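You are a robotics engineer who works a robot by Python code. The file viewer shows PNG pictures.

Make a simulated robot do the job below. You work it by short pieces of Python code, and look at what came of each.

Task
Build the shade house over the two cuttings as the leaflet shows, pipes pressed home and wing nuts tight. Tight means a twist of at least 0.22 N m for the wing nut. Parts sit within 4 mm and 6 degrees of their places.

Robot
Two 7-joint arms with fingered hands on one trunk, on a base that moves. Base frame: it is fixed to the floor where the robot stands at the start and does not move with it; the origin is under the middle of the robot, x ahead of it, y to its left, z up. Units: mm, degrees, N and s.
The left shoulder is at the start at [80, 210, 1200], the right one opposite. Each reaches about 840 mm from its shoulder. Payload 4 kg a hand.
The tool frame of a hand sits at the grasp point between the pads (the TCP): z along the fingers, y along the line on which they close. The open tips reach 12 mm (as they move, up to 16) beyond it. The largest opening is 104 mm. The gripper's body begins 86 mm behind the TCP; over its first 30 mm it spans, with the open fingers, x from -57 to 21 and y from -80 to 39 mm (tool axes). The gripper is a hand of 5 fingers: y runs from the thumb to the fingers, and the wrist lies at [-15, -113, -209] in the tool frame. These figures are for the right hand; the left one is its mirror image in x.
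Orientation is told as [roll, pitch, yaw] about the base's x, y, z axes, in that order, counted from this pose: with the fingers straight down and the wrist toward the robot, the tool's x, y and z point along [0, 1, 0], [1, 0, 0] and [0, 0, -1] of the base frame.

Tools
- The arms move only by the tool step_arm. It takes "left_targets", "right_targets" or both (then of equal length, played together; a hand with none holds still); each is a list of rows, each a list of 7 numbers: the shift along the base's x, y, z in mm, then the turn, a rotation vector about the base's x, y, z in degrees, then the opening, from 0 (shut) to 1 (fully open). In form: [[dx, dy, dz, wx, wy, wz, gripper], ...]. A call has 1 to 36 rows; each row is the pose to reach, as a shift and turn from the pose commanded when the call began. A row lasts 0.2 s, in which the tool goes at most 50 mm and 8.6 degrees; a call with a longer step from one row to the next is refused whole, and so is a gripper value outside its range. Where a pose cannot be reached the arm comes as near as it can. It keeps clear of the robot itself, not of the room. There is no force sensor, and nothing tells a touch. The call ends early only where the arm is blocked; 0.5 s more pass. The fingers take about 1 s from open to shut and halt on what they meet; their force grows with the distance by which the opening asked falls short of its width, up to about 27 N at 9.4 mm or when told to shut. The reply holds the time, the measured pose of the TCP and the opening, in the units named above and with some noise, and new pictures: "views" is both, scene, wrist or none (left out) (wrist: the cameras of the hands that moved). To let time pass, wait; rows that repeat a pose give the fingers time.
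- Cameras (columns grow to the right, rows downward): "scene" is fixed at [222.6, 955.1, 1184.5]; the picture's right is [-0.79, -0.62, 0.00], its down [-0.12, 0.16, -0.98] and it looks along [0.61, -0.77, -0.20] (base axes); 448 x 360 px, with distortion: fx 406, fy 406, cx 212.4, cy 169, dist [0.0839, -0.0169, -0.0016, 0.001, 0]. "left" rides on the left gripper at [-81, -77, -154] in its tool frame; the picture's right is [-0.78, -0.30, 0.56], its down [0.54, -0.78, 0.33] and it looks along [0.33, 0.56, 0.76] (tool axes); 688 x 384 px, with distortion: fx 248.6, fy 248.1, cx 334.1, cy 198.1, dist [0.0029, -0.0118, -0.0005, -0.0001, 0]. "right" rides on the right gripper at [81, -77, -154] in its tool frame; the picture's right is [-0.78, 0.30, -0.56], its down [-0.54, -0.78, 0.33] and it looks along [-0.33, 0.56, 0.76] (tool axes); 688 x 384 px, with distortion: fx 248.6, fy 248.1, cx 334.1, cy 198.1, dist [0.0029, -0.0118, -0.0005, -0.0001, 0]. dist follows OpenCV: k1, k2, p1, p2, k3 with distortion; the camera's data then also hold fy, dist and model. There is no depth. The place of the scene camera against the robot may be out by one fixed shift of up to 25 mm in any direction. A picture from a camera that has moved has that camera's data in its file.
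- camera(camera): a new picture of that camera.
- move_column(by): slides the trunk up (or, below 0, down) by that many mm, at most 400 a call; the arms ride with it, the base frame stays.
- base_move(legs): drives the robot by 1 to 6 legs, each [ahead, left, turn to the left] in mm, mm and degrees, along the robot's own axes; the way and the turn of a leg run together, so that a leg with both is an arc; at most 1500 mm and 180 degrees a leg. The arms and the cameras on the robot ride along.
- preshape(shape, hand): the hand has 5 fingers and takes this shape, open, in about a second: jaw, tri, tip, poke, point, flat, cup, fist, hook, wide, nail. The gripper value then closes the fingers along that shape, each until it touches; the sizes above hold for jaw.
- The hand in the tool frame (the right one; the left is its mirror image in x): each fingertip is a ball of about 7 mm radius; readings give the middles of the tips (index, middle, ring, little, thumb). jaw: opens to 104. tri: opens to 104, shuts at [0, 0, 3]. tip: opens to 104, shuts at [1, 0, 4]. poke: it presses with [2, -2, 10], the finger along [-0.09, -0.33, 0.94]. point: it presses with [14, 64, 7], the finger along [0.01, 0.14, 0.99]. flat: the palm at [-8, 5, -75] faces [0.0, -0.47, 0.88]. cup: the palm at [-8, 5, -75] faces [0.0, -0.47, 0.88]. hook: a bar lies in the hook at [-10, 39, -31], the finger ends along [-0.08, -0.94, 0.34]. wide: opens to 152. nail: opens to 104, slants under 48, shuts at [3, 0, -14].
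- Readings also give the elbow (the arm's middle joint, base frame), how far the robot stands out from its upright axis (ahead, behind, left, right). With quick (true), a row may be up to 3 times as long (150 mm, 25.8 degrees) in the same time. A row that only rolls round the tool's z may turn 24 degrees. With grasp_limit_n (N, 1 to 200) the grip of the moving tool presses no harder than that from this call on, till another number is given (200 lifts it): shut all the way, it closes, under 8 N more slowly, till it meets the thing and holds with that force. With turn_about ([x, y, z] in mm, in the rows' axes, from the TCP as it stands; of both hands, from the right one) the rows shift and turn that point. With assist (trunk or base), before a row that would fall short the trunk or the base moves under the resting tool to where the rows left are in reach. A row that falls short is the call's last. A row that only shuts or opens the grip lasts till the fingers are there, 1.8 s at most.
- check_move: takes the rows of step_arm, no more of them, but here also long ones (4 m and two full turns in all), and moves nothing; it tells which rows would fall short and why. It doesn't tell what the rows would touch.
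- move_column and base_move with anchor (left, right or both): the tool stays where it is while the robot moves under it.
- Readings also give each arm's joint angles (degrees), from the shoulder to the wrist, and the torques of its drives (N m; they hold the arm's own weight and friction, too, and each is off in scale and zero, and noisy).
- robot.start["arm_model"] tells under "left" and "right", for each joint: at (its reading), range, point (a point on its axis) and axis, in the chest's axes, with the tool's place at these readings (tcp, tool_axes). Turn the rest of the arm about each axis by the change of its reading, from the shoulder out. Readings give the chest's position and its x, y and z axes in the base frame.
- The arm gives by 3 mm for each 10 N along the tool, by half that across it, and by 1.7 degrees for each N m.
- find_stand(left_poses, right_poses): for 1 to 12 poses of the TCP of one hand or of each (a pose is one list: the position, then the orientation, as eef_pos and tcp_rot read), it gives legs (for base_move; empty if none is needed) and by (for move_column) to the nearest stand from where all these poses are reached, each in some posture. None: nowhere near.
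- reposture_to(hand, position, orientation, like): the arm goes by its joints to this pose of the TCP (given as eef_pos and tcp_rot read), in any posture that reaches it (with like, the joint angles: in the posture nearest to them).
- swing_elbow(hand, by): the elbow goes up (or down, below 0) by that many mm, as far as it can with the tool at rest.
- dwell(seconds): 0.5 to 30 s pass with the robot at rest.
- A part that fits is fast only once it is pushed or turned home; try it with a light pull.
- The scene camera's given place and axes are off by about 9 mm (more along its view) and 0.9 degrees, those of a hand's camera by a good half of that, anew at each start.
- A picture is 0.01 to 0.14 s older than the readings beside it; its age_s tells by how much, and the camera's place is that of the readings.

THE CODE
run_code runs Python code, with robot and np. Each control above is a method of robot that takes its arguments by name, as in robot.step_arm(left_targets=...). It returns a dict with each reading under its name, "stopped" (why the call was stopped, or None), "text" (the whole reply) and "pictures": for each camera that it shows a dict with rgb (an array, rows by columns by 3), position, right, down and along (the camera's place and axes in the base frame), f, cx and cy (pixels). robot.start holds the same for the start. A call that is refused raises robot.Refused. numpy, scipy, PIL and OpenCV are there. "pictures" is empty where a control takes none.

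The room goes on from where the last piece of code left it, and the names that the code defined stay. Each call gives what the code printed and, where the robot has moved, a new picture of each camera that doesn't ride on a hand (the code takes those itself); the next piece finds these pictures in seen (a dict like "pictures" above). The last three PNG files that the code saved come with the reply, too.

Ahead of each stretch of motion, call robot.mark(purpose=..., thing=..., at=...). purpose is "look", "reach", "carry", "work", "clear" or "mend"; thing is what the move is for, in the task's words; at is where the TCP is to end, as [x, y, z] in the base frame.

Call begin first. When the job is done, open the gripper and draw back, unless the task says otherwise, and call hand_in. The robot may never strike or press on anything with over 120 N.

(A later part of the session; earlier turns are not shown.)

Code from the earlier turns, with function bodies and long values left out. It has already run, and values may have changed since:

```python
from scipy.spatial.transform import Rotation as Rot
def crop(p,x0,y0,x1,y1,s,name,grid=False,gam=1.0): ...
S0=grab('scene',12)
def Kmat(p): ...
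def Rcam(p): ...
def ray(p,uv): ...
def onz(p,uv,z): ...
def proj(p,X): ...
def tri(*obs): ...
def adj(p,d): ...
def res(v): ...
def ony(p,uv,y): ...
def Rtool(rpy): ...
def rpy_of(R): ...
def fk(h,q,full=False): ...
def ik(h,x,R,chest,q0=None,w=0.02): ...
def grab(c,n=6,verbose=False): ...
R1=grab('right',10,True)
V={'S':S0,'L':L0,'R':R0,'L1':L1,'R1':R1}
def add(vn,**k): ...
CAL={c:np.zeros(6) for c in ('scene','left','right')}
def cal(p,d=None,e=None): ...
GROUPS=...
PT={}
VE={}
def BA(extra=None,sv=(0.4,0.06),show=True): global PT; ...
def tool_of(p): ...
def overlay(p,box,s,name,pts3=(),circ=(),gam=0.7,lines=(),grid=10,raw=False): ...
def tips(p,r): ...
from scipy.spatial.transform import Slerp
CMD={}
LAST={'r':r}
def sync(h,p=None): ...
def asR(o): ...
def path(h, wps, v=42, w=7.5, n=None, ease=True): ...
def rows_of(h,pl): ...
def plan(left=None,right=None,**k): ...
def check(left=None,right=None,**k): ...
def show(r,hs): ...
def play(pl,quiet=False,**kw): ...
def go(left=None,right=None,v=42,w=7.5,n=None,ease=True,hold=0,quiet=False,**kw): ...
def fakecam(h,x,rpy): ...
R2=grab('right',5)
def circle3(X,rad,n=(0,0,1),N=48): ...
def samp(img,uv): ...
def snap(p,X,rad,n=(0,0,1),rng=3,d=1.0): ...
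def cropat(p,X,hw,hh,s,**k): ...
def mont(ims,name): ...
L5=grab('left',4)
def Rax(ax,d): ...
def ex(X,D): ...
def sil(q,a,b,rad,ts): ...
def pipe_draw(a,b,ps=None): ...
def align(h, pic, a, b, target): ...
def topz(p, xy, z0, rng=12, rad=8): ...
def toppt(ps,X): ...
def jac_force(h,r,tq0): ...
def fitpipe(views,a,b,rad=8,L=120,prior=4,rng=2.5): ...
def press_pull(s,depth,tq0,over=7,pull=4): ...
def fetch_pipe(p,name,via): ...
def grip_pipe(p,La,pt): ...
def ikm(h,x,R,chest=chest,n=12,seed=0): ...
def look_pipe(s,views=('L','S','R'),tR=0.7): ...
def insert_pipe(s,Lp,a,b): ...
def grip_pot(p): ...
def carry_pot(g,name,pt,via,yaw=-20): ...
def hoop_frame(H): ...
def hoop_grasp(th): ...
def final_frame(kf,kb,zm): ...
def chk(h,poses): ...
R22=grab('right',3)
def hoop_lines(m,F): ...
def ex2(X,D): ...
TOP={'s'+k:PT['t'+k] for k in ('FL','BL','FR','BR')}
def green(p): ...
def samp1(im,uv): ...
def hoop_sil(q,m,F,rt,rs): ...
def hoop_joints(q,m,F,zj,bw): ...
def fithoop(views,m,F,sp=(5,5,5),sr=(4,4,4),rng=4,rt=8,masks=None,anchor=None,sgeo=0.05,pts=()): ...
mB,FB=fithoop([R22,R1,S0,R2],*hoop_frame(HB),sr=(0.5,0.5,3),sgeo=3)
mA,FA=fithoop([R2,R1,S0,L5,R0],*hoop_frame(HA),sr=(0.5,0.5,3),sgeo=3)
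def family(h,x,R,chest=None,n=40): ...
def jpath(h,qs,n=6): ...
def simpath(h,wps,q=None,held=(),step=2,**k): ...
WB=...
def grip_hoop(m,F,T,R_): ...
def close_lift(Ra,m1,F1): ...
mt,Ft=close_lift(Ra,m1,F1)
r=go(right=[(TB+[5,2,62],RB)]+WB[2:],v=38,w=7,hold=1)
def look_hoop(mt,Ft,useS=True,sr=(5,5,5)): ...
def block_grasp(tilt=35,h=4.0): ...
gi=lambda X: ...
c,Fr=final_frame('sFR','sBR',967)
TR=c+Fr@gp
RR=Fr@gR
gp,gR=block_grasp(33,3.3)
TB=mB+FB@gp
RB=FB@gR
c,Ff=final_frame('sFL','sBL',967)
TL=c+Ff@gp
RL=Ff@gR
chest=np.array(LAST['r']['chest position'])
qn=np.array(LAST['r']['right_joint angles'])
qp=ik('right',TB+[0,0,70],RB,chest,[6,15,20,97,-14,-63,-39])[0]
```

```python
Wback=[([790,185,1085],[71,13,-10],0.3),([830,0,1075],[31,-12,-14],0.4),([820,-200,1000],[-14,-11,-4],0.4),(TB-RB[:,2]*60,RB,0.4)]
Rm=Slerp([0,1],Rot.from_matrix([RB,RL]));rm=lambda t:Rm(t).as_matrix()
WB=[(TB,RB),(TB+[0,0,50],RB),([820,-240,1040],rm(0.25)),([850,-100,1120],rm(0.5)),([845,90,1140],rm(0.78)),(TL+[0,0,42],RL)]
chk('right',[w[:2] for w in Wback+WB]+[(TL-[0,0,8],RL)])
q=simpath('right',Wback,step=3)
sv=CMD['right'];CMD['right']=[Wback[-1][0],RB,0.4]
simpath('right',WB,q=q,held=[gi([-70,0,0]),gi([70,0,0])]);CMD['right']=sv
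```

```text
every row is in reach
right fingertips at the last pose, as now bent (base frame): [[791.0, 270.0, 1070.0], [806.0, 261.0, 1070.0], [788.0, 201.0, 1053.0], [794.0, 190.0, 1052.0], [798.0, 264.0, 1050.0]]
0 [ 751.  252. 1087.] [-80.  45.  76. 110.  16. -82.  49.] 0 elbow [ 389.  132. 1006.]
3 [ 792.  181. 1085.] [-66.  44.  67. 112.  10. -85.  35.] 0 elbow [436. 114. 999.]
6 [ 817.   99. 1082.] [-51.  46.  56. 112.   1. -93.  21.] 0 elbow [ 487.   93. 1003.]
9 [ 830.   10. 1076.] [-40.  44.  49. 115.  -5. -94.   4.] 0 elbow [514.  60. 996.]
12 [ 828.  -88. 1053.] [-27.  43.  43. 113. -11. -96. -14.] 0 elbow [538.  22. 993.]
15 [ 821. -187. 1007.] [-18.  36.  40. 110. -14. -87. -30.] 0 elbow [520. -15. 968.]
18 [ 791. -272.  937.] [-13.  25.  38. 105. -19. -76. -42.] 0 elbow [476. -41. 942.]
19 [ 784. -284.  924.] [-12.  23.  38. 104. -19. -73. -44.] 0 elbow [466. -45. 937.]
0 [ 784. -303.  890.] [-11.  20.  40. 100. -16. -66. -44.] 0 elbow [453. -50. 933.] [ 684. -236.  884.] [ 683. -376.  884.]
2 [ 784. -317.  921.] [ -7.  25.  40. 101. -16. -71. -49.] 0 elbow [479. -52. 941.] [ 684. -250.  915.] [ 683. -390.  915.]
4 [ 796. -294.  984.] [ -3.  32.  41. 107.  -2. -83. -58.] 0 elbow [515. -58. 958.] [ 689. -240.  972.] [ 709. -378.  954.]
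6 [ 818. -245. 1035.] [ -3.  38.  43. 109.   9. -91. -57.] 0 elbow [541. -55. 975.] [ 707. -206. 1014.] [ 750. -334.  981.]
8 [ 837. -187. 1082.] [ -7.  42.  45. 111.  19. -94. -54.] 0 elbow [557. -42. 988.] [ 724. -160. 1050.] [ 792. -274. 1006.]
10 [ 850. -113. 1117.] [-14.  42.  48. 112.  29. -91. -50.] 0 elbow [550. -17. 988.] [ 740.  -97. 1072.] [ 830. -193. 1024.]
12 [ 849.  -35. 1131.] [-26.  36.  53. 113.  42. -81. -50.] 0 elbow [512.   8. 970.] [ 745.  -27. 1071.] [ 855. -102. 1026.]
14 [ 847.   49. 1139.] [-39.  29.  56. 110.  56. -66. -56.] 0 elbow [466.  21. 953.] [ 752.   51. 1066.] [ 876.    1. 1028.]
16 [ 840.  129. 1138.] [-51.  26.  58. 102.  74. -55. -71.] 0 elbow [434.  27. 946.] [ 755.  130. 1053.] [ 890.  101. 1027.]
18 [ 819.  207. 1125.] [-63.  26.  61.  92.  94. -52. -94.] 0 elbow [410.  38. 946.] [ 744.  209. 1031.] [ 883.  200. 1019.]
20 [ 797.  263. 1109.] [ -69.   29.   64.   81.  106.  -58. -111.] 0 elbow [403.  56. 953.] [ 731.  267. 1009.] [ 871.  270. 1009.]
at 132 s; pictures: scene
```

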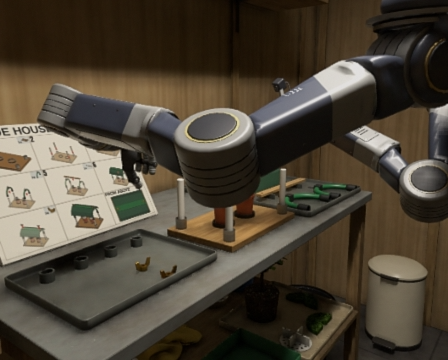

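```python
SPH=[((-15,-113,-209),58),((-15,-85,-172),42),((-15,-55,-132),42),((-17,-25,-105),42),((-17,10,-85),36),((-35,20,-60),26),((5,35,-55),18),((-25,35,-45),22),((0,-42,-55),20),((0,-30,-25),13),((0,28,-20),20),((81,-77,-154),22),((40,-80,-165),14)]
def segd(P,a,b):
    t=np.clip((P-a)@(b-a)/((b-a)@(b-a)),0,1);return np.linalg.norm(P-(a+t*(b-a)))
OBST={k:(PT[k]-[0,0,20],TOP[k]-[0,0,4],9) for k in TOP}
OBST.update({k:(PT[k],PT[k]+[0,0,76],27) for k in('ring1','ring2')})
def clear(h,x,R,q=None,held=()):
    sg=np.array([1 if h=='right' else -1,1,1]);S_=[(x+R@(np.array(c)*sg),r_,'hand%d'%i) for i,(c,r_) in enumerate(SPH)]
    if q is not None:
        P=fk(h,q,True)[2]+np.array(LAST['r']['chest position']);S_+=[(P[3]*(1-t)+P[5]*t,58 if t==0 else 45,'arm') for t in np.linspace(0,0.9,7)]
    S_+=[(x+R@p_,r_,'held') for p_,r_ in held]
    d=[(segd(c,a,b)-r_-ro,nm,k) for c,r_,nm in S_ for k,(a,b,ro) in OBST.items()]+[(c[2]-r_-868,nm,'table') for c,r_,nm in S_ if c[0]+r_>625]
    return min(d)
def simpath(h,wps,q=None,held=(),step=2,start=None,**k):
    q=np.array(LAST['r'][h+'_joint angles']) if q is None else q;chest=np.array(LAST['r']['chest position']);sv=CMD[h]
    if start is not None: CMD[h]=start
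    pl=path(h,wps,**k);CMD[h]=sv
    for i,(x,R,g) in enumerate(pl):
        q,e,er,el=ik(h,x,R,chest,q);c=clear(h,x,R,q,held)
        if i%step==0 or i==len(pl)-1 or c[0]<20: print(i,x.round(),q.round(),round(e),'elbow',el.round(),'clear',round(c[0]),c[1],c[2])
    return q
gp,gR=block_grasp(40,3.0)
TB=mB+FB@gp;RB=FB@gR;c,Ff=final_frame('sFL','sBL',967);TL=c+Ff@gp;RL=Ff@gR
Wback=[([790,185,1085],[71,13,-10],0.3),([830,0,1075],[31,-12,-14],0.4),([815,-190,1000],[-18,-10,-4],0.4),(TB-RB[:,2]*55,RB,0.4)]
Rm=Slerp([0,1],Rot.from_matrix([RB,RL]));rm=lambda t:Rm(t).as_matrix()
WB=[(TB+[0,0,50],RB),([815,-240,1035],rm(0.25)),([825,-100,1120],rm(0.52)),([805,60,1150],rm(0.78)),([790,200,1138],rm(0.96)),(TL+[0,0,42],RL)]
chk('right',[w[:2] for w in Wback+[(TB,RB)]+WB]+[(TL-[0,0,8],RL)])
q=simpath('right',Wback,step=4)
heldH=[(gi([sx,0,z]),13) for sx,z in((-70,10),(70,10),(-60,65),(60,65))]
simpath('right',WB,q=q,held=heldH,start=[TB,RB,0.1]);print(clear('right',TL,RL,q=None))
```

```text
every row is in reach
right fingertips at the last pose, as now bent (base frame): [[792.0, 271.0, 1070.0], [805.0, 260.0, 1070.0], [780.0, 203.0, 1053.0], [784.0, 192.0, 1052.0], [797.0, 265.0, 1050.0]]
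0 [ 751.  252. 1087.] [-80.  45.  76. 110.  16. -82.  49.] 0 elbow [ 389.  132. 1006.] clear 59 hand7 ring1
4 [ 800.  155. 1084.] [-61.  45.  63. 112.   7. -88.  31.] 0 elbow [ 454.  109. 1001.] clear 75 hand5 ring2
8 [ 827.   40. 1078.] [-43.  45.  51. 113.  -3. -94.  10.] 0 elbow [ 509.   72. 1000.] clear 88 hand10 sBR
12 [ 827.  -74. 1057.] [-29.  44.  42. 113. -13. -97. -12.] 0 elbow [536.  28. 994.] clear 116 hand10 sBR
16 [ 815. -187. 1002.] [-20.  33.  37. 111. -20. -85. -29.] 0 elbow [505. -15. 960.] clear 116 hand11 sFR
20 [ 784. -281.  915.] [-16.  18.  36. 104. -26. -67. -39.] 0 elbow [440. -46. 930.] clear 43 hand10 table
0 [ 784. -316.  900.] [-11.  18.  38. 100. -21. -62. -44.] 0 elbow [445. -51. 931.] clear 14 held table
2 [ 791. -303.  967.] [ -7.  25.  39. 108.  -9. -74. -54.] 0 elbow [481. -53. 942.] clear 64 held table
4 [ 811. -257. 1019.] [ -6.  31.  40. 112.   4. -82. -56.] 0 elbow [508. -51. 955.] clear 93 held table
6 [ 819. -205. 1065.] [ -7.  34.  42. 116.  16. -88. -55.] 0 elbow [522. -46. 963.] clear 118 held table
8 [ 824. -138. 1105.] [-12.  34.  44. 119.  28. -87. -50.] 0 elbow [519. -31. 964.] clear 138 held sFR
10 [ 823.  -68. 1129.] [-21.  29.  48. 121.  40. -79. -47.] 0 elbow [488. -17. 951.] clear 101 held sFR
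12 [ 813.    7. 1146.] [-32.  19.  49. 122.  54. -63. -48.] 0 elbow [436. -19. 933.] clear 72 held sBR
14 [ 802.   86. 1149.] [-43.  11.  45. 117.  71. -43. -60.] 0 elbow [391. -39. 923.] clear 57 held sBR
16 [ 791.  170. 1142.] [-55.  10.  43. 106. 101. -33. -91.] 0 elbow [381. -40. 922.] clear 53 hand0 sFR
18 [ 794.  247. 1119.] [ -64.   18.   47.   89.  121.  -40. -119.] 0 elbow [391.  -1. 930.] clear 25 hand0 sFR
19 [ 797.  264. 1109.] [ -65.   20.   48.   85.  123.  -42. -124.] 0 elbow [395.  10. 934.] clear 14 held sBL
(np.float64(28.0), 'hand0', 'table')
at 132 s; pictures: scene
```

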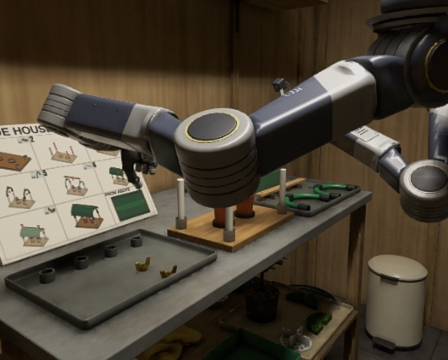

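```python
robot.mark(purpose='mend',thing='the hoop that fell back on the tray',at=TB.tolist())
Wback[-1]=(TB-RB[:,2]*45+[0,0,20],RB,0.4)
r=go(right=Wback,hold=1);print(r['right_elbow'])
R23=grab('right',3);S23=grab('scene',4);L23=grab('left',3)
overlay(R23,(0,0,688,384),2,'a.png',grid=20,gam=0.7,**hoop_lines(mB,FB))
mont([overlay(S23,(280,165,370,215),8,None,gam=0.6,**hoop_lines(mB,FB)),overlay(L23,(400,20,500,110),6,None,gam=0.6,**hoop_lines(mB,FB))],'b.png')
```

```text
t=136.2 right pos [ 784.9 -288.4  929.4] rot [-40.1   0.2  -0.7] open 39.1 err [ 1.  -1.   1.6] q [-12.  19.  34. 105. -25. -70. -41.] tq [0.7, 6.8, -0.76, 6.05, -0.13, 1.03, 0.07]
[448.6, -52.7, 928.7]
at 136 s; pictures: scene, a.png, b.png
```

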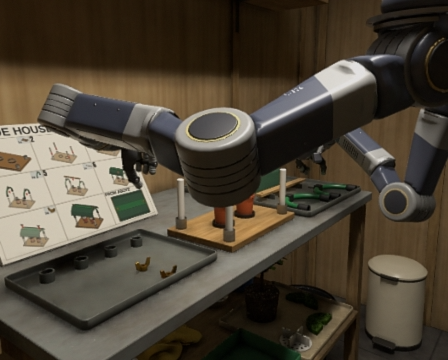

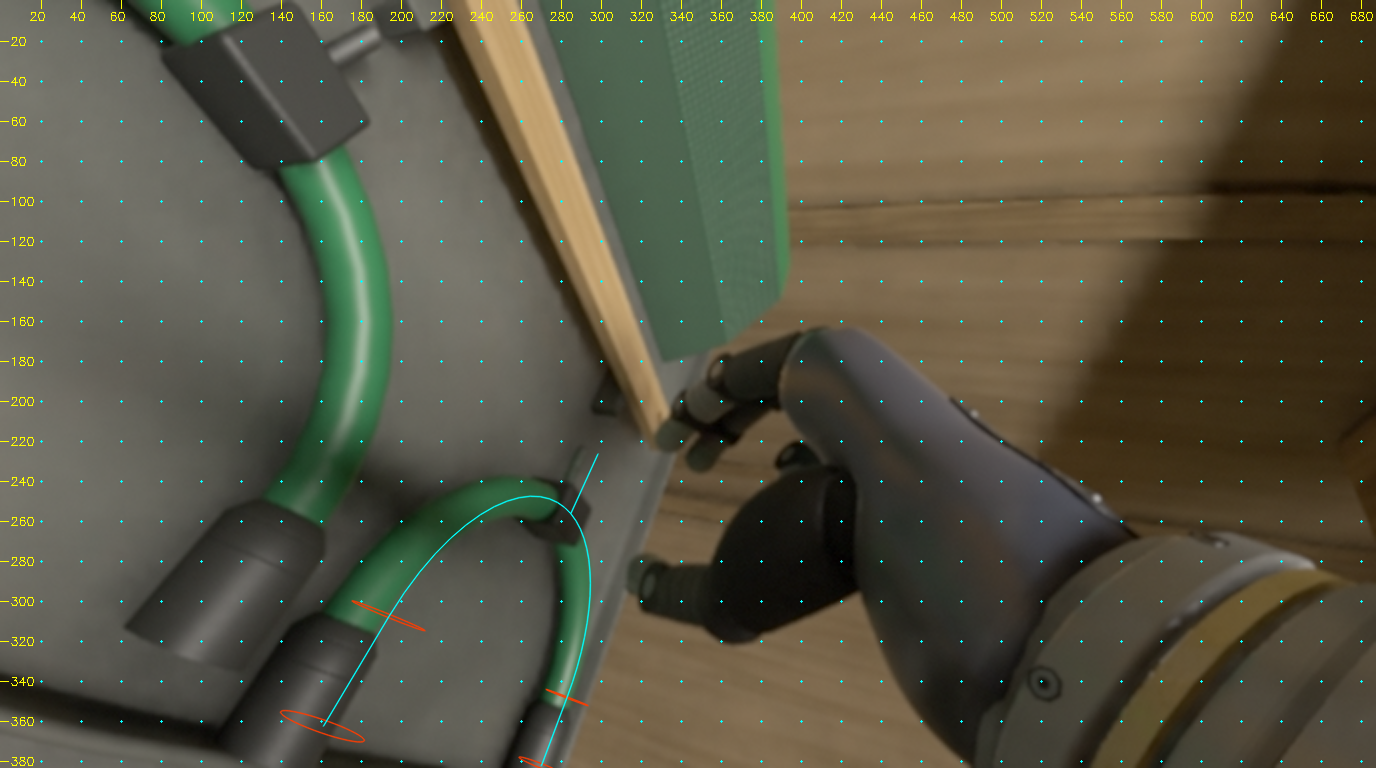

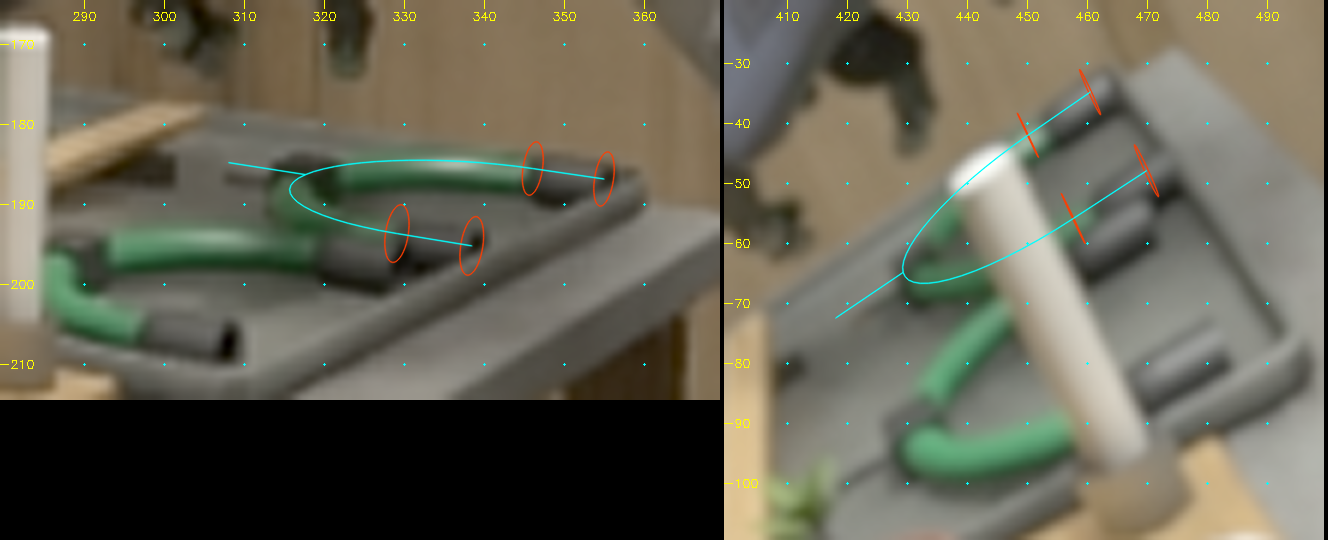

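```python
_=fithoop([R23],mA,FA,sp=(3,3,3),sr=(0.1,0.1,0.1),rng=6)
m3,F3=fithoop([R23,S23,L23],mB+[-5,12,0],FB,sp=(8,8,3),sr=(3,3,4),rng=9)
m3,F3=fithoop([R23,S23,L23],m3,F3,sp=(8,8,3),sr=(3,3,4),rng=4)
def block_lines(m,F):
    c=np.array([[a,b,z] for a,b in((-12.3,-10.5),(12.3,-10.5),(12.3,10.5),(-12.3,10.5),(-12.3,-10.5)) for z in (90.5,110)]);P=m+c@F.T
    return [P[0::2],P[1::2]]+[P[2*i:2*i+2] for i in range(4)]
k=hoop_lines(m3,F3);k['lines']+=block_lines(m3,F3)+block_lines(mA,FA)
overlay(R23,(60,0,360,384),3.3,'a.png',grid=20,gam=0.6,pts3=[PT['bat2'],PT['batc3']],**k)
print(F3.round(3),'block',m3+F3@[0,0,100])
```

```text
joints [(0, 1, 0.1)]
shift [-0.4  1.8  5.3] rot [0.01, -0.04, -0.04] geo [-0.18, -0.07, -0.0, 0.0] sd [0.33, 0.86, 1.25, 0.1, 0.11, 0.11] n [26, 25] rms 0.33
 mouths [695.2 -60.  873.3] [ 692.2 -200.   872.8] up [1.0, -0.021, -0.012]
 joints [(0, 0, 0.1), (0, 1, 0.3), (0, 2, -0.1), (1, 0, 0.5), (1, 1, 0.4), (1, 2, -1.0), (2, 0, 0.4), (2, 1, 0.3), (2, 2, -0.7)]
shift [-2.2  0.3  0.2] rot [-0.25, 0.21, 0.27] geo [0.07, 0.07, -0.01, 0.0] sd [0.18, 0.55, 0.54, 0.18, 0.28, 0.16] n [56, 52, 48, 49, 37, 40] rms 0.48
 mouths [ 676.7 -237.2  868.1] [ 676.  -377.2  868.6] up [1.0, -0.005, -0.004]
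 joints [(0, 0, 0.1), (0, 1, 0.3), (0, 2, -0.1), (1, 0, 0.5), (1, 1, 0.4), (1, 2, -1.0), (2, 0, 0.4), (2, 1, 0.3), (2, 2, -0.7)]
shift [-0. -0.  0.] rot [0.0, 0.0, 0.02] geo [0.07, 0.07, -0.01, 0.0] sd [0.18, 0.55, 0.54, 0.18, 0.28, 0.15] n [56, 52, 48, 49, 37, 40] rms 0.48
 mouths [ 676.7 -237.2  868.1] [ 676.  -377.2  868.6] up [1.0, -0.005, -0.004]
[[-0. -0.  1.]
 [-1. -0. -0.]
 [ 0. -1. -0.]] block [ 776.3 -307.7  868. ]
at 136 s; pictures: a.png
```

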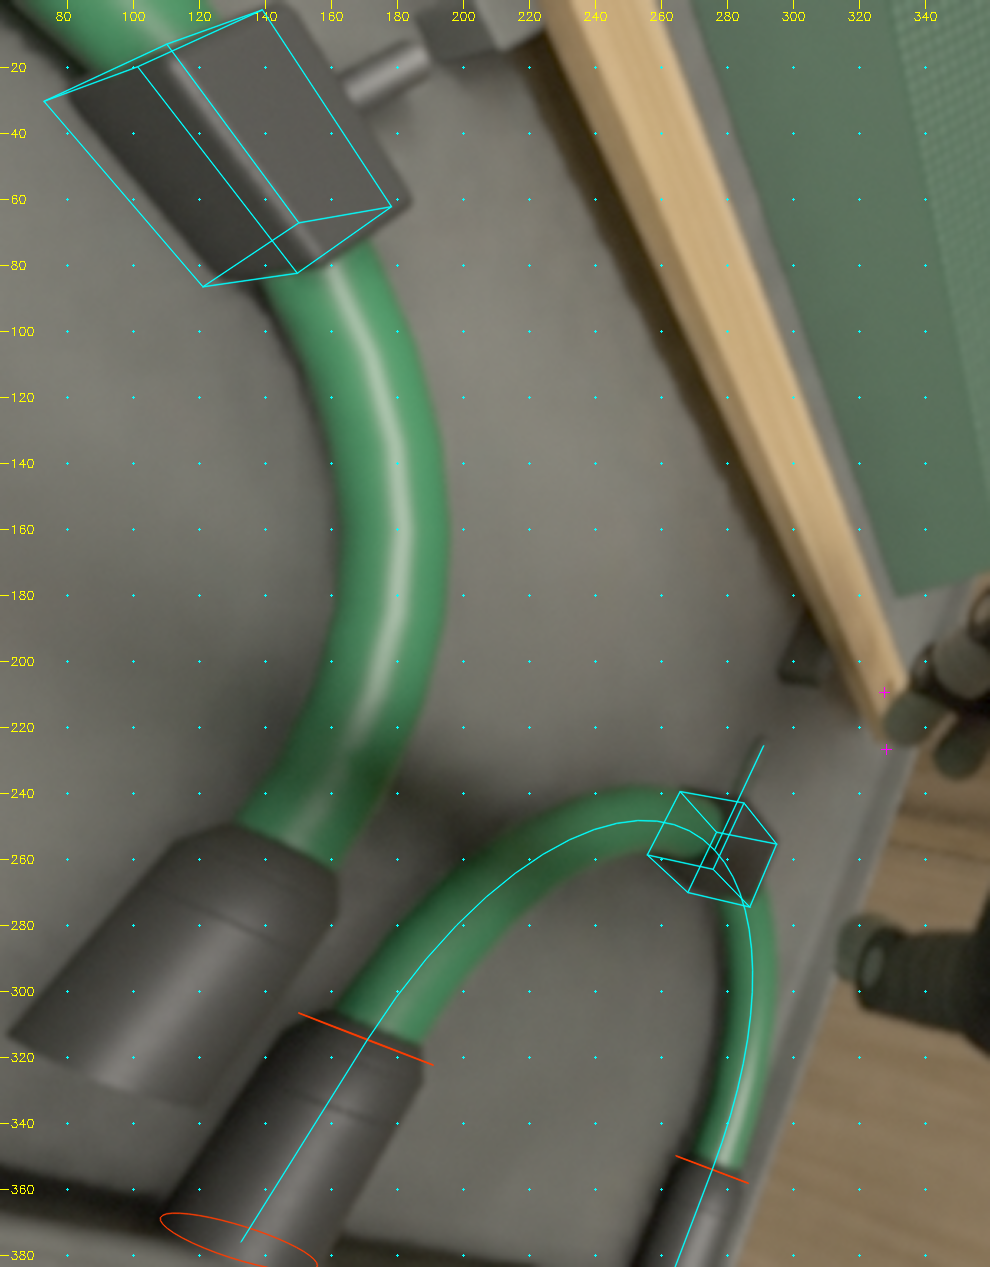

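```python
mont([crop(R23,70,0,200,95,6,None,grid=10,gam=0.7),crop(R23,255,165,345,280,6,None,grid=10,gam=0.7)],'a.png')
mont([crop(R2,290,208,340,250,14,None,grid=10,gam=0.7),crop(R22,55,115,95,160,12,None,grid=10,gam=0.7)],'b.png')
```

```text
at 136 s; pictures: a.png, b.png
```

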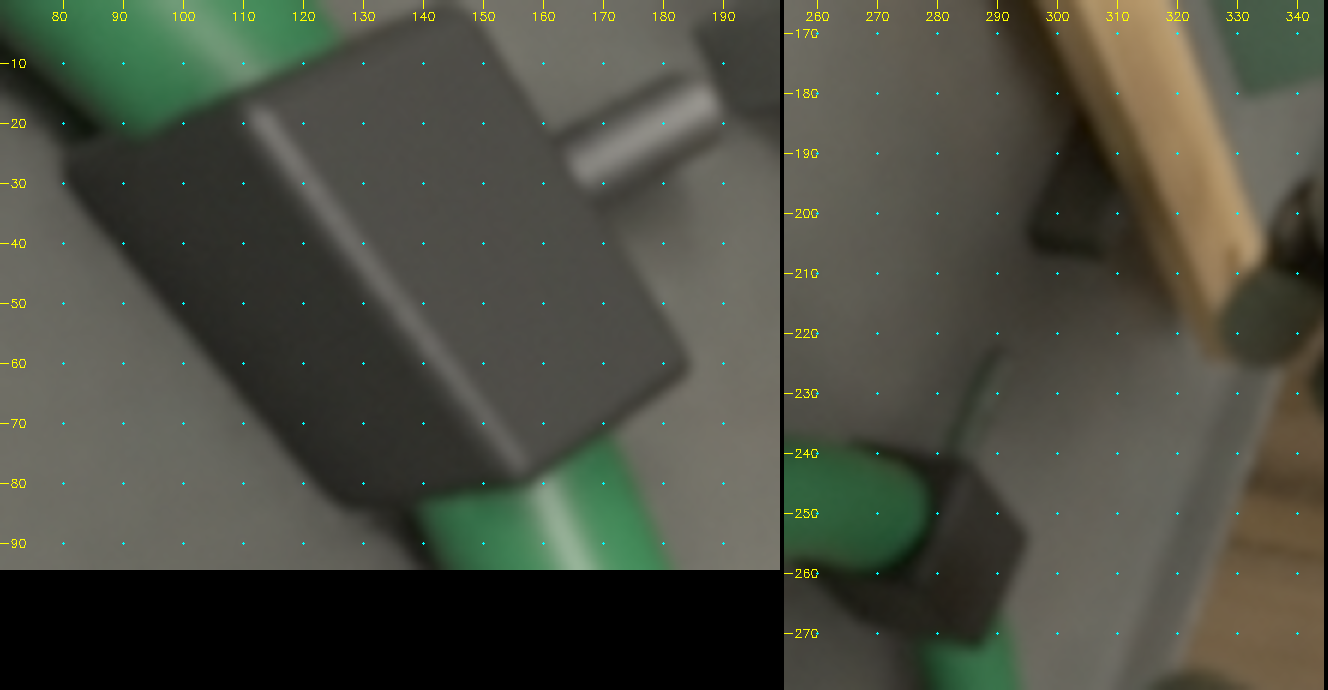

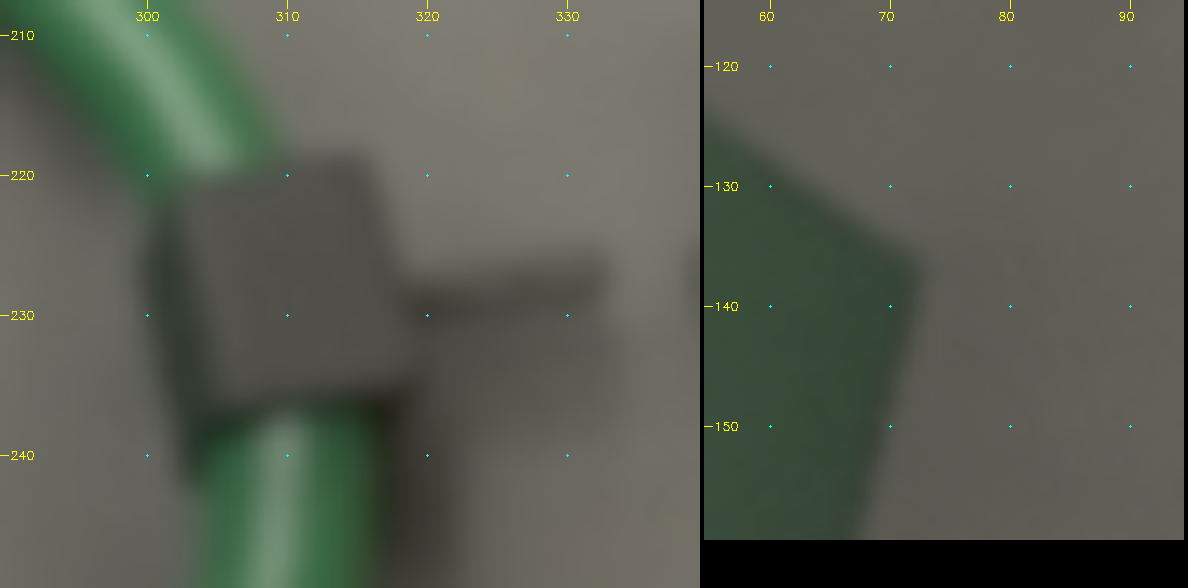

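```python
V['R23']=R23
add('R23',bk1=(147.5,-1.5),bk2=(185.5,61.5),bk3=(157.5,81),bk4=(110,14.5),bat2=(329.5,207),roofd=(331.3,180.8))
add('R2',bk1=(316,218),bk2=(319.3,235.3),bk3=(305,237.3),bk4=(302,220.3))
add('L5',bk1=(589.5,274.5),bk2=(623.5,259.5),bk3=(644.5,284),bk4=(607,298))
add('R22',roofd=(73,136))
GROUPS.append(['roofc','roofd'])
BA(ex2,show=False)
for c_ in CAL: print(c_,CAL[c_].round(2).tolist())
print({k:VE[k].round(2).tolist() for k in ('R23','R22','R2','L5')})
TOP={'s'+k:PT['t'+k] for k in ('FL','BL','FR','BR')};print(TOP)
mA,FA=fithoop([R2,R1,S0,L5,R23],mA,FA,sr=(0.5,0.5,3))
for k in('bk1','bk2','bk3','bk4'): print(k,FA.T@(PT[k]-mA),proj(cal(R23),PT[k]))
print(PT['roofd'],PT['roofc'],PT['bat1'],PT['bat2'])
m3,F3=fithoop([R23,S23,L23],m3,F3,sp=(8,8,3),sr=(3,3,4),rng=4);print('block',m3+F3@[0,0,100])
```

```text
scene [-8.4, -13.04, -2.56, 0.31, -0.07, 0.12]
left [-0.95, -7.53, 1.2, -0.77, -0.39, 0.21]
right [-0.28, -5.01, -9.72, 0.3, 0.11, 0.04]
{'R23': [-0.76, 0.03, -0.64, 0.02, 0.05, -0.04], 'R22': [0.03, -0.18, 0.13, -0.02, 0.0, 0.01], 'R2': [0.54, 0.12, 0.1, 0.0, -0.1, -0.03], 'L5': [-0.03, 0.02, 0.2, -0.0, 0.0, 0.01]}
{'sFL': array([730.8, 267.2, 987.4]), 'sBL': array([870.8, 270.4, 987.4]), 'sFR': array([737. ,  16.6, 987.2]), 'sBR': array([876.6,  20.3, 987.2])}
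 joints [(0, 0, 0.7), (0, 1, 0.4), (0, 3, -0.3), (1, 0, -0.2), (1, 1, -0.4), (1, 2, -0.2), (2, 0, 0.8), (2, 1, 0.6), (2, 2, -0.8), (3, 2, 0.1), (4, 1, 0.4)]
shift [ 0.   0.  -0.2] rot [-0.6, -1.16, -0.28] geo [0.03, -0.1, -0.02, 0.0] sd [0.1, 0.13, 0.37, 0.19, 0.27, 0.13] n [57, 58, 45, 44, 52, 42, 26, 26, 28, 25] rms 0.5
 mouths [695.9 -61.8 867.1] [ 692.3 -201.7  868. ] up [1.0, -0.025, 0.008]
bk1 [-13.  -11.4 110.2] [145.1  -0.2]
bk2 [ 12.7  -8.9 111.2] [183.2  62.4]
bk3 [12.5 -9.6 91.4] [154.9  82. ]
bk4 [-13.1 -10.6  91.6] [107.1  15.9]
[ 926.5 -371.2  855.1] [934.  -83.1 855.1] [ 870.3 -101.   878.6] [ 864.  -349.1  879. ]
 joints [(0, 0, 0.0), (0, 1, 0.2), (0, 2, -0.1), (1, 0, 0.3), (1, 1, 0.1), (1, 2, -1.1), (2, 0, 0.3), (2, 1, 0.1), (2, 2, -0.7)]
shift [-0.7  0.8  0.3] rot [-0.01, 0.12, -0.05] geo [0.05, 0.04, -0.01, 0.0] sd [0.17, 0.53, 0.53, 0.17, 0.28, 0.14] n [55, 54, 48, 52, 36, 37] rms 0.47
 mouths [ 676.1 -236.4  868.4] [ 675.3 -376.4  868.9] up [1.0, -0.006, -0.006]
block [ 775.7 -307.   868. ]
at 136 s; pictures: none, as the robot has not moved
```

```python
def block_grasp(tilt=40,h=3.0):
    t=np.radians(tilt);y=np.array([0,0,1.]);z=np.array([np.sin(t),np.cos(t),0])
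    return np.array([0,0,101.])-z*(h+3.7),np.array([np.cross(y,z),y,z]).T
gp,gR=block_grasp()
def block_lines(m,F):
    c=np.array([[a,b,z] for a,b in((-13,-10),(13,-10),(13,10),(-13,10),(-13,-10)) for z in (91,111)]);P=m+c@F.T
    return [P[0::2],P[1::2]]+[P[2*i:2*i+2] for i in range(4)]
def approach_block(m,F):
    T=m+F@gp;R_=F@gR
    r=go(right=[(T-R_[:,2]*14,R_,0.36)],v=20,hold=1)
    Ra=grab('right',3);x,R=tool_of(Ra);print('off',x-CMD['right'][0],'reading off',np.array(r['right_eef_pos'])-CMD['right'][0],r['right_fingertips'])
    m1,F1=fithoop([Ra],m,F,sp=(1.5,1.5,1.5),sr=(0.1,0.1,0.1))
    print('block in tool',R.T@(m1+F1@[0,0,101]-x),'wanted',[0,0,20.7])
    k=hoop_lines(m1,F1);k['lines']+=block_lines(m1,F1);k['circ']+=[(t,7,None) for t in tips(Ra,r)]
    overlay(Ra,(250,180,400,330),6,'a.png',gam=0.6,**k)
    return T,R_,Ra,m1,F1,r
T,R_,Ra,m1,F1,r=approach_block(m3,F3)
```

```text
t=137.4 right pos [ 776.3 -295.   883. ] rot [-40.3   0.8  -0.5] open 36.0 err [-0.6 -1.3 -0.8] q [-12.  13.  34. 102. -23. -62. -37.] tq [0.1, 5.92, -0.53, 6.18, -0.2, 1.01, 0.13]
off [-1.2  1.1 -0.5] reading off [-0.6 -1.3 -0.8] [[8.2, 24.9, 4.0], [-9.0, 25.3, 4.1], [-25.5, -7.0, -55.4], [-36.0, -8.2, -62.2], [0.1, -25.5, 3.2]]
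 joints [(0, 0, -0.2), (0, 1, 0.0), (0, 2, -0.7)]
shift [-0.7  0.1 -0.7] rot [-0.08, -0.04, -0.02] geo [0.06, -0.01, 0.01, 0.0] sd [0.17, 0.58, 0.36, 0.11, 0.1, 0.08] n [38, 47] rms 0.48
 mouths [ 675.5 -236.3  867.6] [ 674.6 -376.3  868.3] up [1.0, -0.006, -0.006]
block in tool [-0.6  0.8 21.4] wanted [0, 0, 20.7]
at 137 s; pictures: scene, a.png
```

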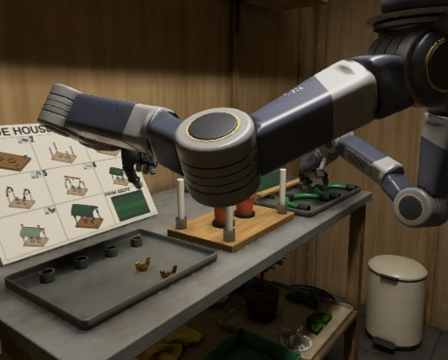

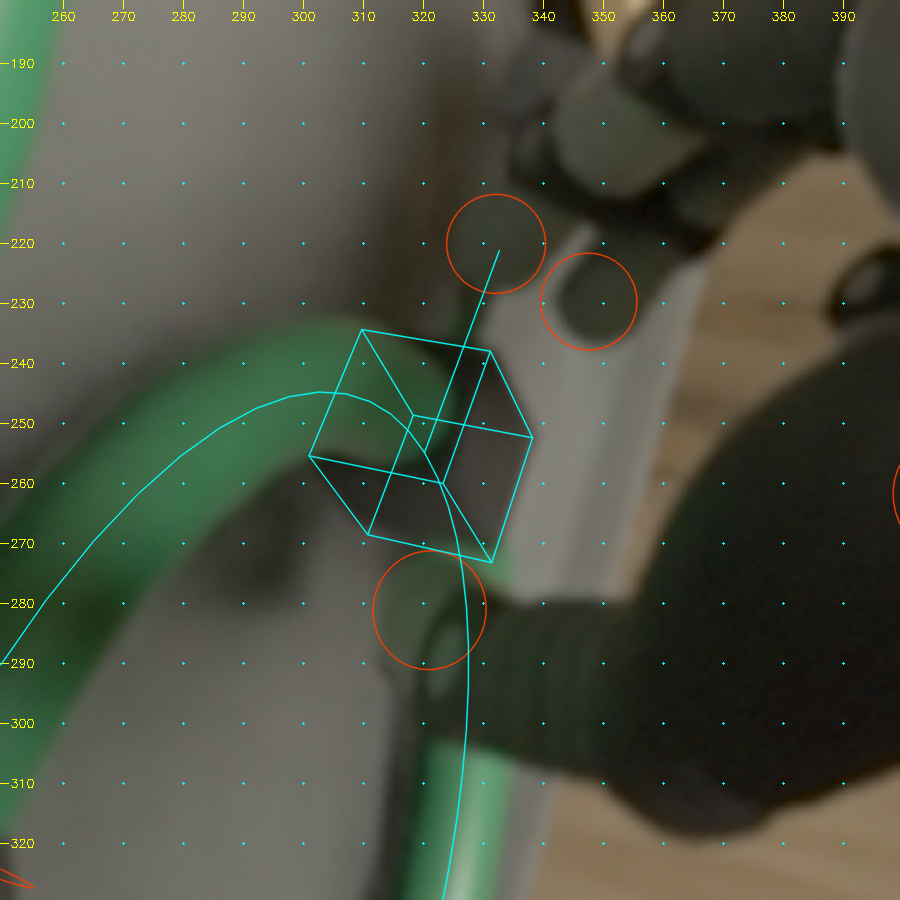

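```python
def close_block(Ra,m1,F1):
    x,R=tool_of(Ra);bt=R.T@(m1+F1@[0,0,101]-x);d=R@(bt-[-0.3,0.2,6.7])
    r=go(right=[(CMD['right'][0]+d,None)],n=2,ease=False,hold=1);print(r['right_fingertips'])
    r=go(right=[(None,None,0.08)],n=2,ease=False,hold=1,grasp_limit_n=14);print(r['right_fingertips'])
    Rc=grab('right',2);x,R=tool_of(Rc);mt,Ft=R.T@(m1-x),R.T@F1
    r=go(right=[(CMD['right'][0]+[0,0,25],None)],n=3,ease=False,hold=1);print(r['right_fingertips'])
    Rb=grab('right',3);Sb=grab('scene',3);Lb=grab('left',3);x,R=tool_of(Rb)
    m2,F2=fithoop([Rb,Sb,Lb],x+R@mt,R@Ft,sp=(4,4,4),sr=(3,3,3),rng=6)
    print('block in tool',R.T@(m2+F2@[0,0,101]-x))
    k=hoop_lines(m2,F2);k['lines']+=block_lines(m2,F2)
    mont([overlay(Rb,(150,180,400,384),3.3,None,gam=0.6,**k),cropat(Sb,m2+[50,0,0],35,22,8,gam=0.6,**k)],'a.png')
    return R.T@(m2-x),R.T@F2
mt,Ft=close_block(Ra,m1,F1)
```

```text
t=138.3 right pos [ 775.4 -304.9  872.4] rot [-40.3   0.8  -0.5] open 36.0 err [-1.8 -1.4 -0.4] q [-11.  13.  35. 100. -22. -60. -38.] tq [0.41, 6.91, -0.58, 5.85, -0.3, 1.02, 0.16]
[[8.2, 24.9, 4.0], [-9.0, 25.3, 4.1], [-25.5, -7.0, -55.4], [-36.0, -8.2, -62.2], [0.1, -25.5, 3.2]]
t=139.8 right pos [ 775.6 -304.9  872.2] rot [-40.4   0.7  -0.6] open 20.9 err [-1.6 -1.4 -0.6] q [-11.  13.  35. 100. -22. -60. -38.] tq [0.1, 6.45, -0.73, 6.37, -0.25, 1.02, 0.12]
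[[7.4, 16.1, 2.7], [-8.2, 14.6, 2.9], [-24.5, -6.6, -62.7], [-35.6, -6.7, -68.5], [0.1, -16.3, 2.0]]
t=140.8 right pos [ 776.7 -303.7  897.9] rot [-40.4   0.7  -0.6] open 20.4 err [-0.5 -0.2  0.1] q [-10.  15.  35. 102. -22. -64. -41.] tq [0.11, 7.15, -1.08, 6.38, -0.3, 0.96, 0.06]
[[7.4, 16.1, 2.7], [-9.1, 15.0, 2.7], [-25.3, -4.4, -66.5], [-37.6, -5.6, -70.9], [0.1, -16.3, 2.0]]
 joints [(0, 0, -0.1), (0, 1, 0.1), (0, 2, -1.4), (1, 0, 0.3), (1, 1, 0.3), (1, 2, -1.7), (2, 0, 0.2), (2, 1, 0.0), (2, 2, -0.8)]
shift [ 0.1 -1.1 -0.8] rot [0.76, -0.75, -1.95] geo [-0.21, 0.04, -0.0, 0.01] sd [0.18, 0.62, 0.39, 0.14, 0.28, 0.12] n [45, 44, 55, 48, 41, 34] rms 0.53
 mouths [ 678.1 -237.6  891.6] [ 672.4 -377.5  890.3] up [0.999, -0.041, 0.007]
block in tool [-3.   0.1  8.8]
at 141 s; pictures: scene, a.png
```

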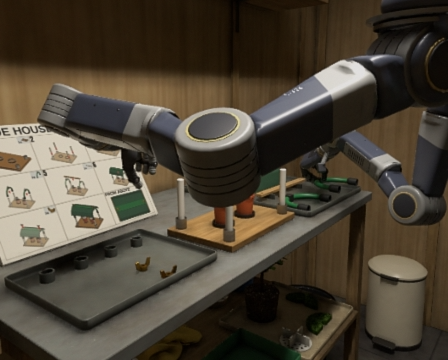

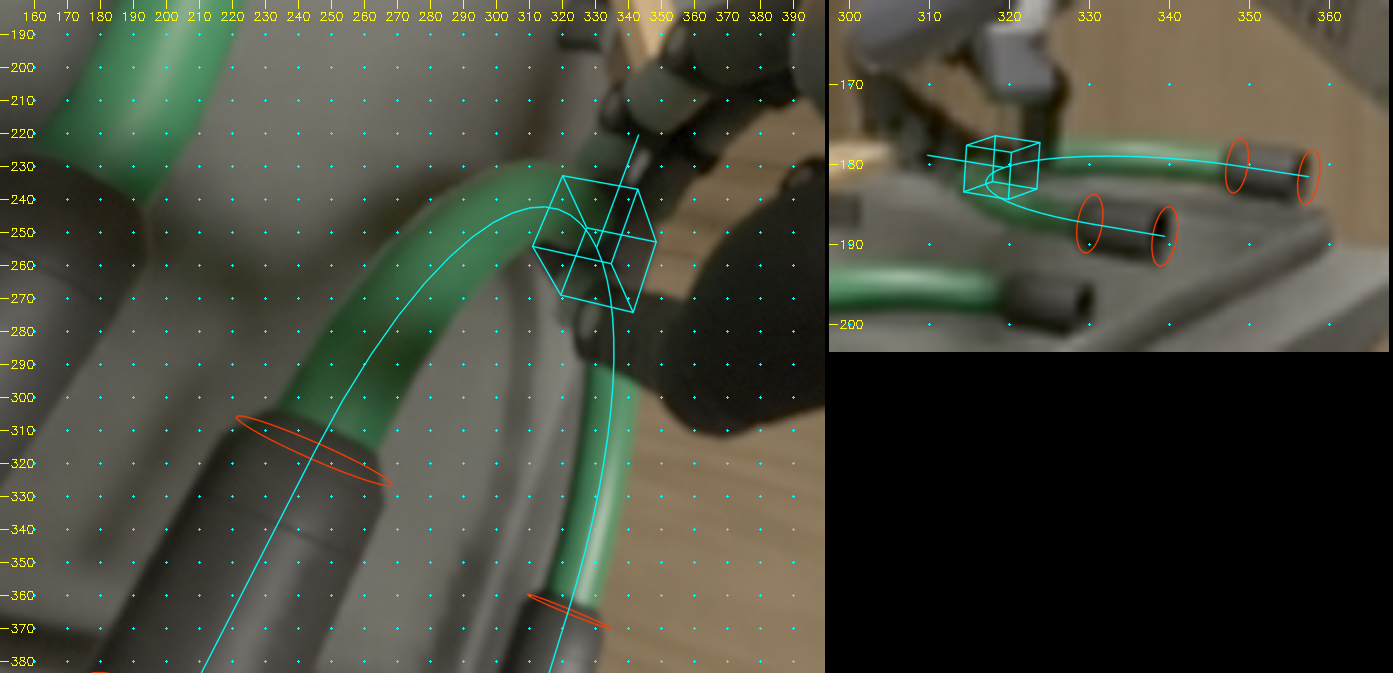

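```python
def hand_for(c,F,mt,Ft): R=F@Ft.T;return c-R@mt,R
c,Ff=final_frame('sFL','sBL',1009);TL,RL=hand_for(c,Ff,mt,Ft);print(TL)
RB=CMD['right'][1];Rm=Slerp([0,1],Rot.from_matrix([RB,RL]));rm=lambda t:Rm(t).as_matrix()
WB=[(CMD['right'][0]+[3,2,30],RB),([815,-240,1035],rm(0.25)),([825,-100,1120],rm(0.52)),([805,60,1150],rm(0.78)),([790,200,1138],rm(0.96)),(TL,RL)]
robot.mark(purpose='carry',thing='first hoop to the left pipes',at=(TL-[0,0,42]).tolist())
check(right=WB,v=38,w=7)
r=go(right=WB,v=38,w=7,hold=1);print(r['right_fingertips'],r['right_elbow'])
def look_hoop(mt,Ft,useS=True,sr=(4,4,4),sp=(5,5,5)):
    Rb=grab('right',3);Lb=grab('left',3);Sb=grab('scene',3);x,R=tool_of(Rb)
    m2,F2=fithoop([Rb,Lb]+([Sb] if useS else []),x+R@mt,R@Ft,sp=sp,sr=sr,rng=6)
    k=hoop_lines(m2,F2);k['circ']+=[(t,8) for t in TOP.values()]
    mont([overlay(Rb,(100,170,400,384),3,None,gam=0.6,**k),cropat(Sb,m2+[0,0,40],45,50,6,gam=0.6,**k)],'a.png')
    mont([cropat(Lb,m2+[0,0,30],130,115,5,gam=0.7,**k)],'b.png')
    return Rb,Lb,Sb,m2,F2
Rb,Lb,Sb,m2,F2=look_hoop(mt,Ft,useS=False)
```

```text
[ 792.9  263.9 1109.8]
21 rows: every row is in reach
right fingertips at the last pose, as now bent (base frame): [[787.0, 271.0, 1126.0], [800.0, 260.0, 1126.0], [769.0, 196.0, 1108.0], [775.0, 185.0, 1106.0], [793.0, 264.0, 1094.0]]
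t=146.2 right pos [ 791.8  263.4 1112.4] rot [-83.8 -87.7 134. ] open 20.2 err [-1.1 -0.5  2.6] q [ -62.   17.   42.   87.  126.  -39. -127.] tq [0.39, 7.73, -1.15, 6.9, 0.57, -0.68, 0.11]
[[8.3, 14.7, 3.0], [-9.1, 15.0, 2.7], [-25.3, -4.4, -66.5], [-37.6, -5.6, -70.9], [0.1, -16.3, 2.0]] [393.9, -4.9, 926.6]
 joints [(0, 1, 1.4), (1, 0, 0.8), (1, 1, 0.6), (1, 2, -0.1)]
shift [-2.8 -3.7  1.7] rot [-1.35, -0.3, 0.29] geo [-0.31, -0.12, -0.02, 0.0] sd [0.2, 0.34, 0.15, 0.34, 0.24, 0.13] n [31, 36, 53, 45] rms 0.57
 mouths [ 727.2  263.1 1011.3] [ 867.1  266.8 1011.3] up [-0.001, 0.033, 0.999]
code10:21: RuntimeWarning: invalid value encountered in cast
  cv2.polylines(b,[(T(proj(q,X+rad*(np.cos(t)*a+np.sin(t)*bb)))*16).astype(np.int32)],True,(255,60,0),1,cv2.LINE_AA,4)
at 146 s; pictures: scene, a.png, b.png
```

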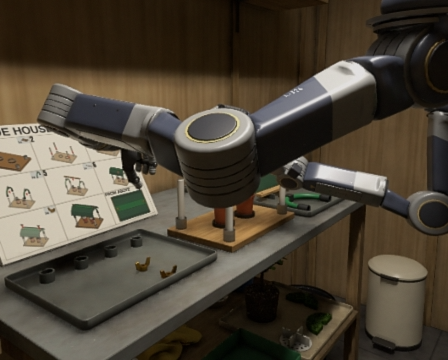

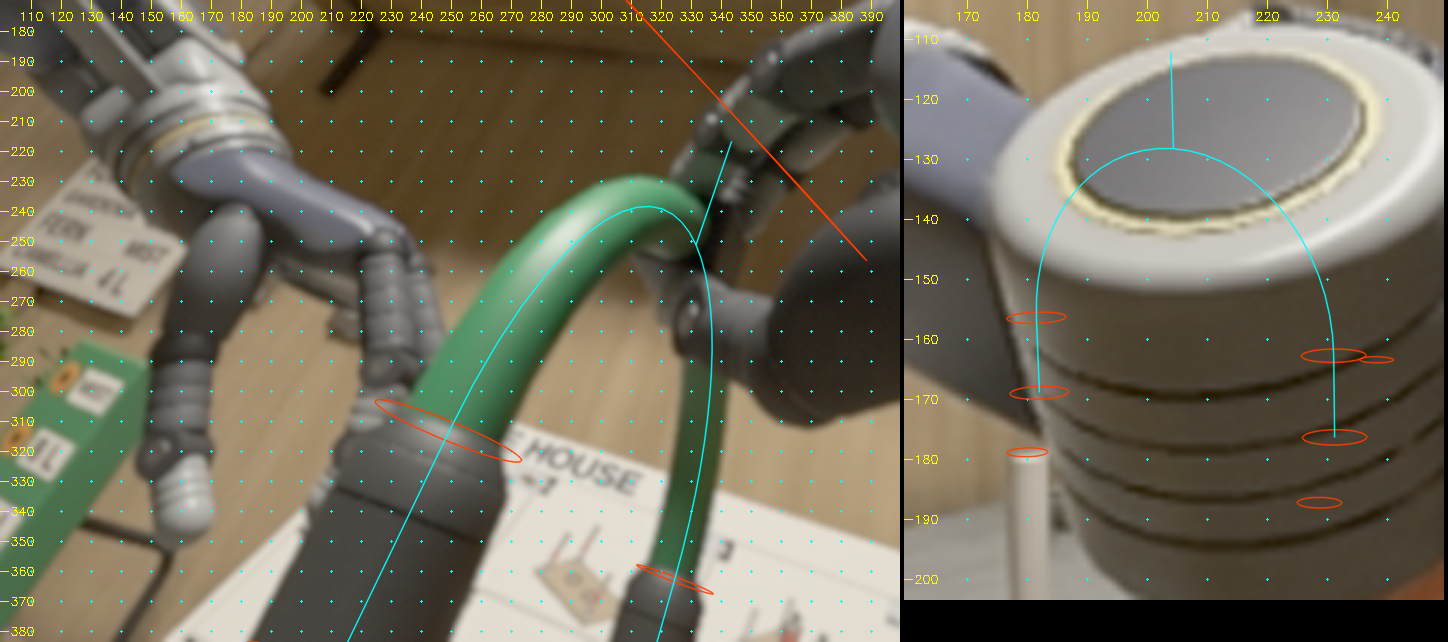

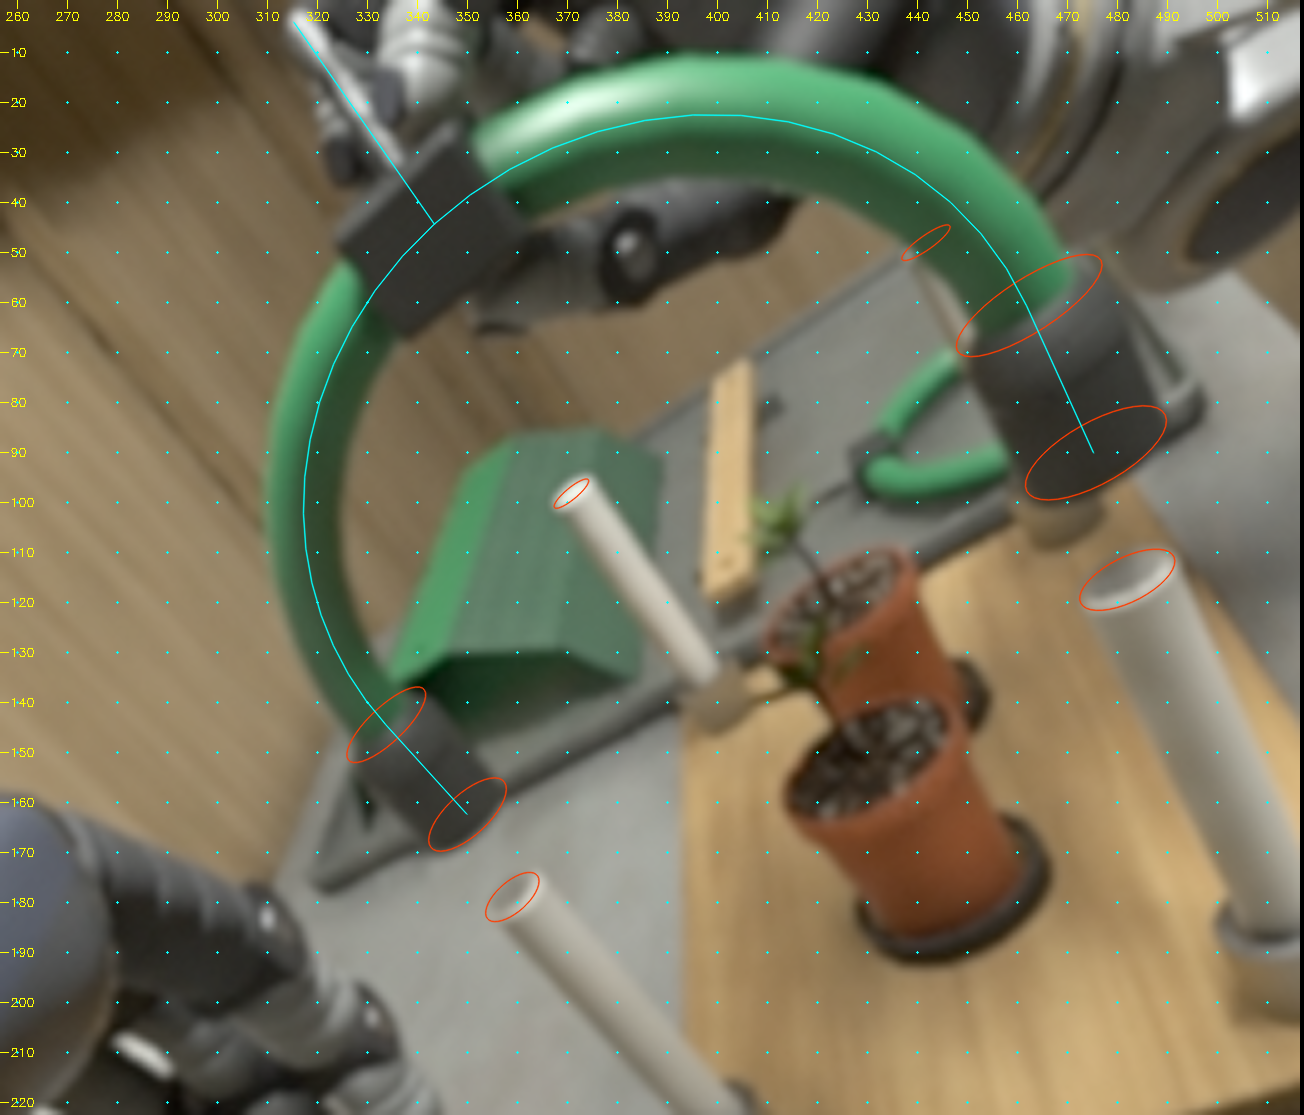

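```python
def hoop_to(kf,kb,zm,Rb,m2,F2,**kw):
    c,Ff=final_frame(kf,kb,zm);x,R=tool_of(Rb);dR=Ff@F2.T;xn=c+dR@(x-m2)
    return CMD['right'][0]+(xn-x),dR@CMD['right'][1],R.T@(m2-x),R.T@F2
T,Rn,mt,Ft=hoop_to('sFL','sBL',990.5,Rb,m2,F2)
r=go(right=[(T+[0,0,8],Rn),(T,Rn)],v=8,ease=False,hold=1);print(r['right_fingertips'])
Rb,Lb,Sb,m2,F2=look_hoop(mt,Ft,useS=False,sr=(1,1,1),sp=(2,2,2))
print(TOP['sFL'],TOP['sBL'])
k=hoop_lines(m2,F2);k['circ']+=[(t,8) for t in TOP.values()]
mont([cropat(Lb,TOP[kk],35,40,9,gam=0.6,**k) for kk in('sBL','sFL')],'b.png')
```

```text
t=147.4 right pos [ 795.7  264.4 1090.6] rot [-142.3  -88.2 -167.5] open 19.1 err [-0.9 -0.1  1.7] q [ -64.   18.   44.   82.  132.  -44. -133.] tq [0.58, 8.14, -1.02, 6.43, 0.53, -0.88, 0.07]
[[8.6, 14.9, 4.1], [-9.1, 15.0, 2.7], [-25.3, -4.4, -66.5], [-37.6, -5.6, -70.9], [1.0, -15.9, 2.1]]
 joints [(0, 1, 0.7), (1, 0, 1.2), (1, 1, 0.7), (1, 2, 0.3)]
shift [-1.7  2.7 -0.1] rot [0.6, 2.0, -1.36] geo [-0.12, -0.11, -0.02, -0.0] sd [0.22, 0.33, 0.16, 0.33, 0.32, 0.14] n [32, 39, 47, 55] rms 0.61
 mouths [727.5 270.9 992.4] [867.4 271.  988.3] up [0.029, -0.014, 0.999]
[730.8 267.2 987.4] [870.8 270.4 987.4]
at 147 s; pictures: scene, a.png, b.png
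```

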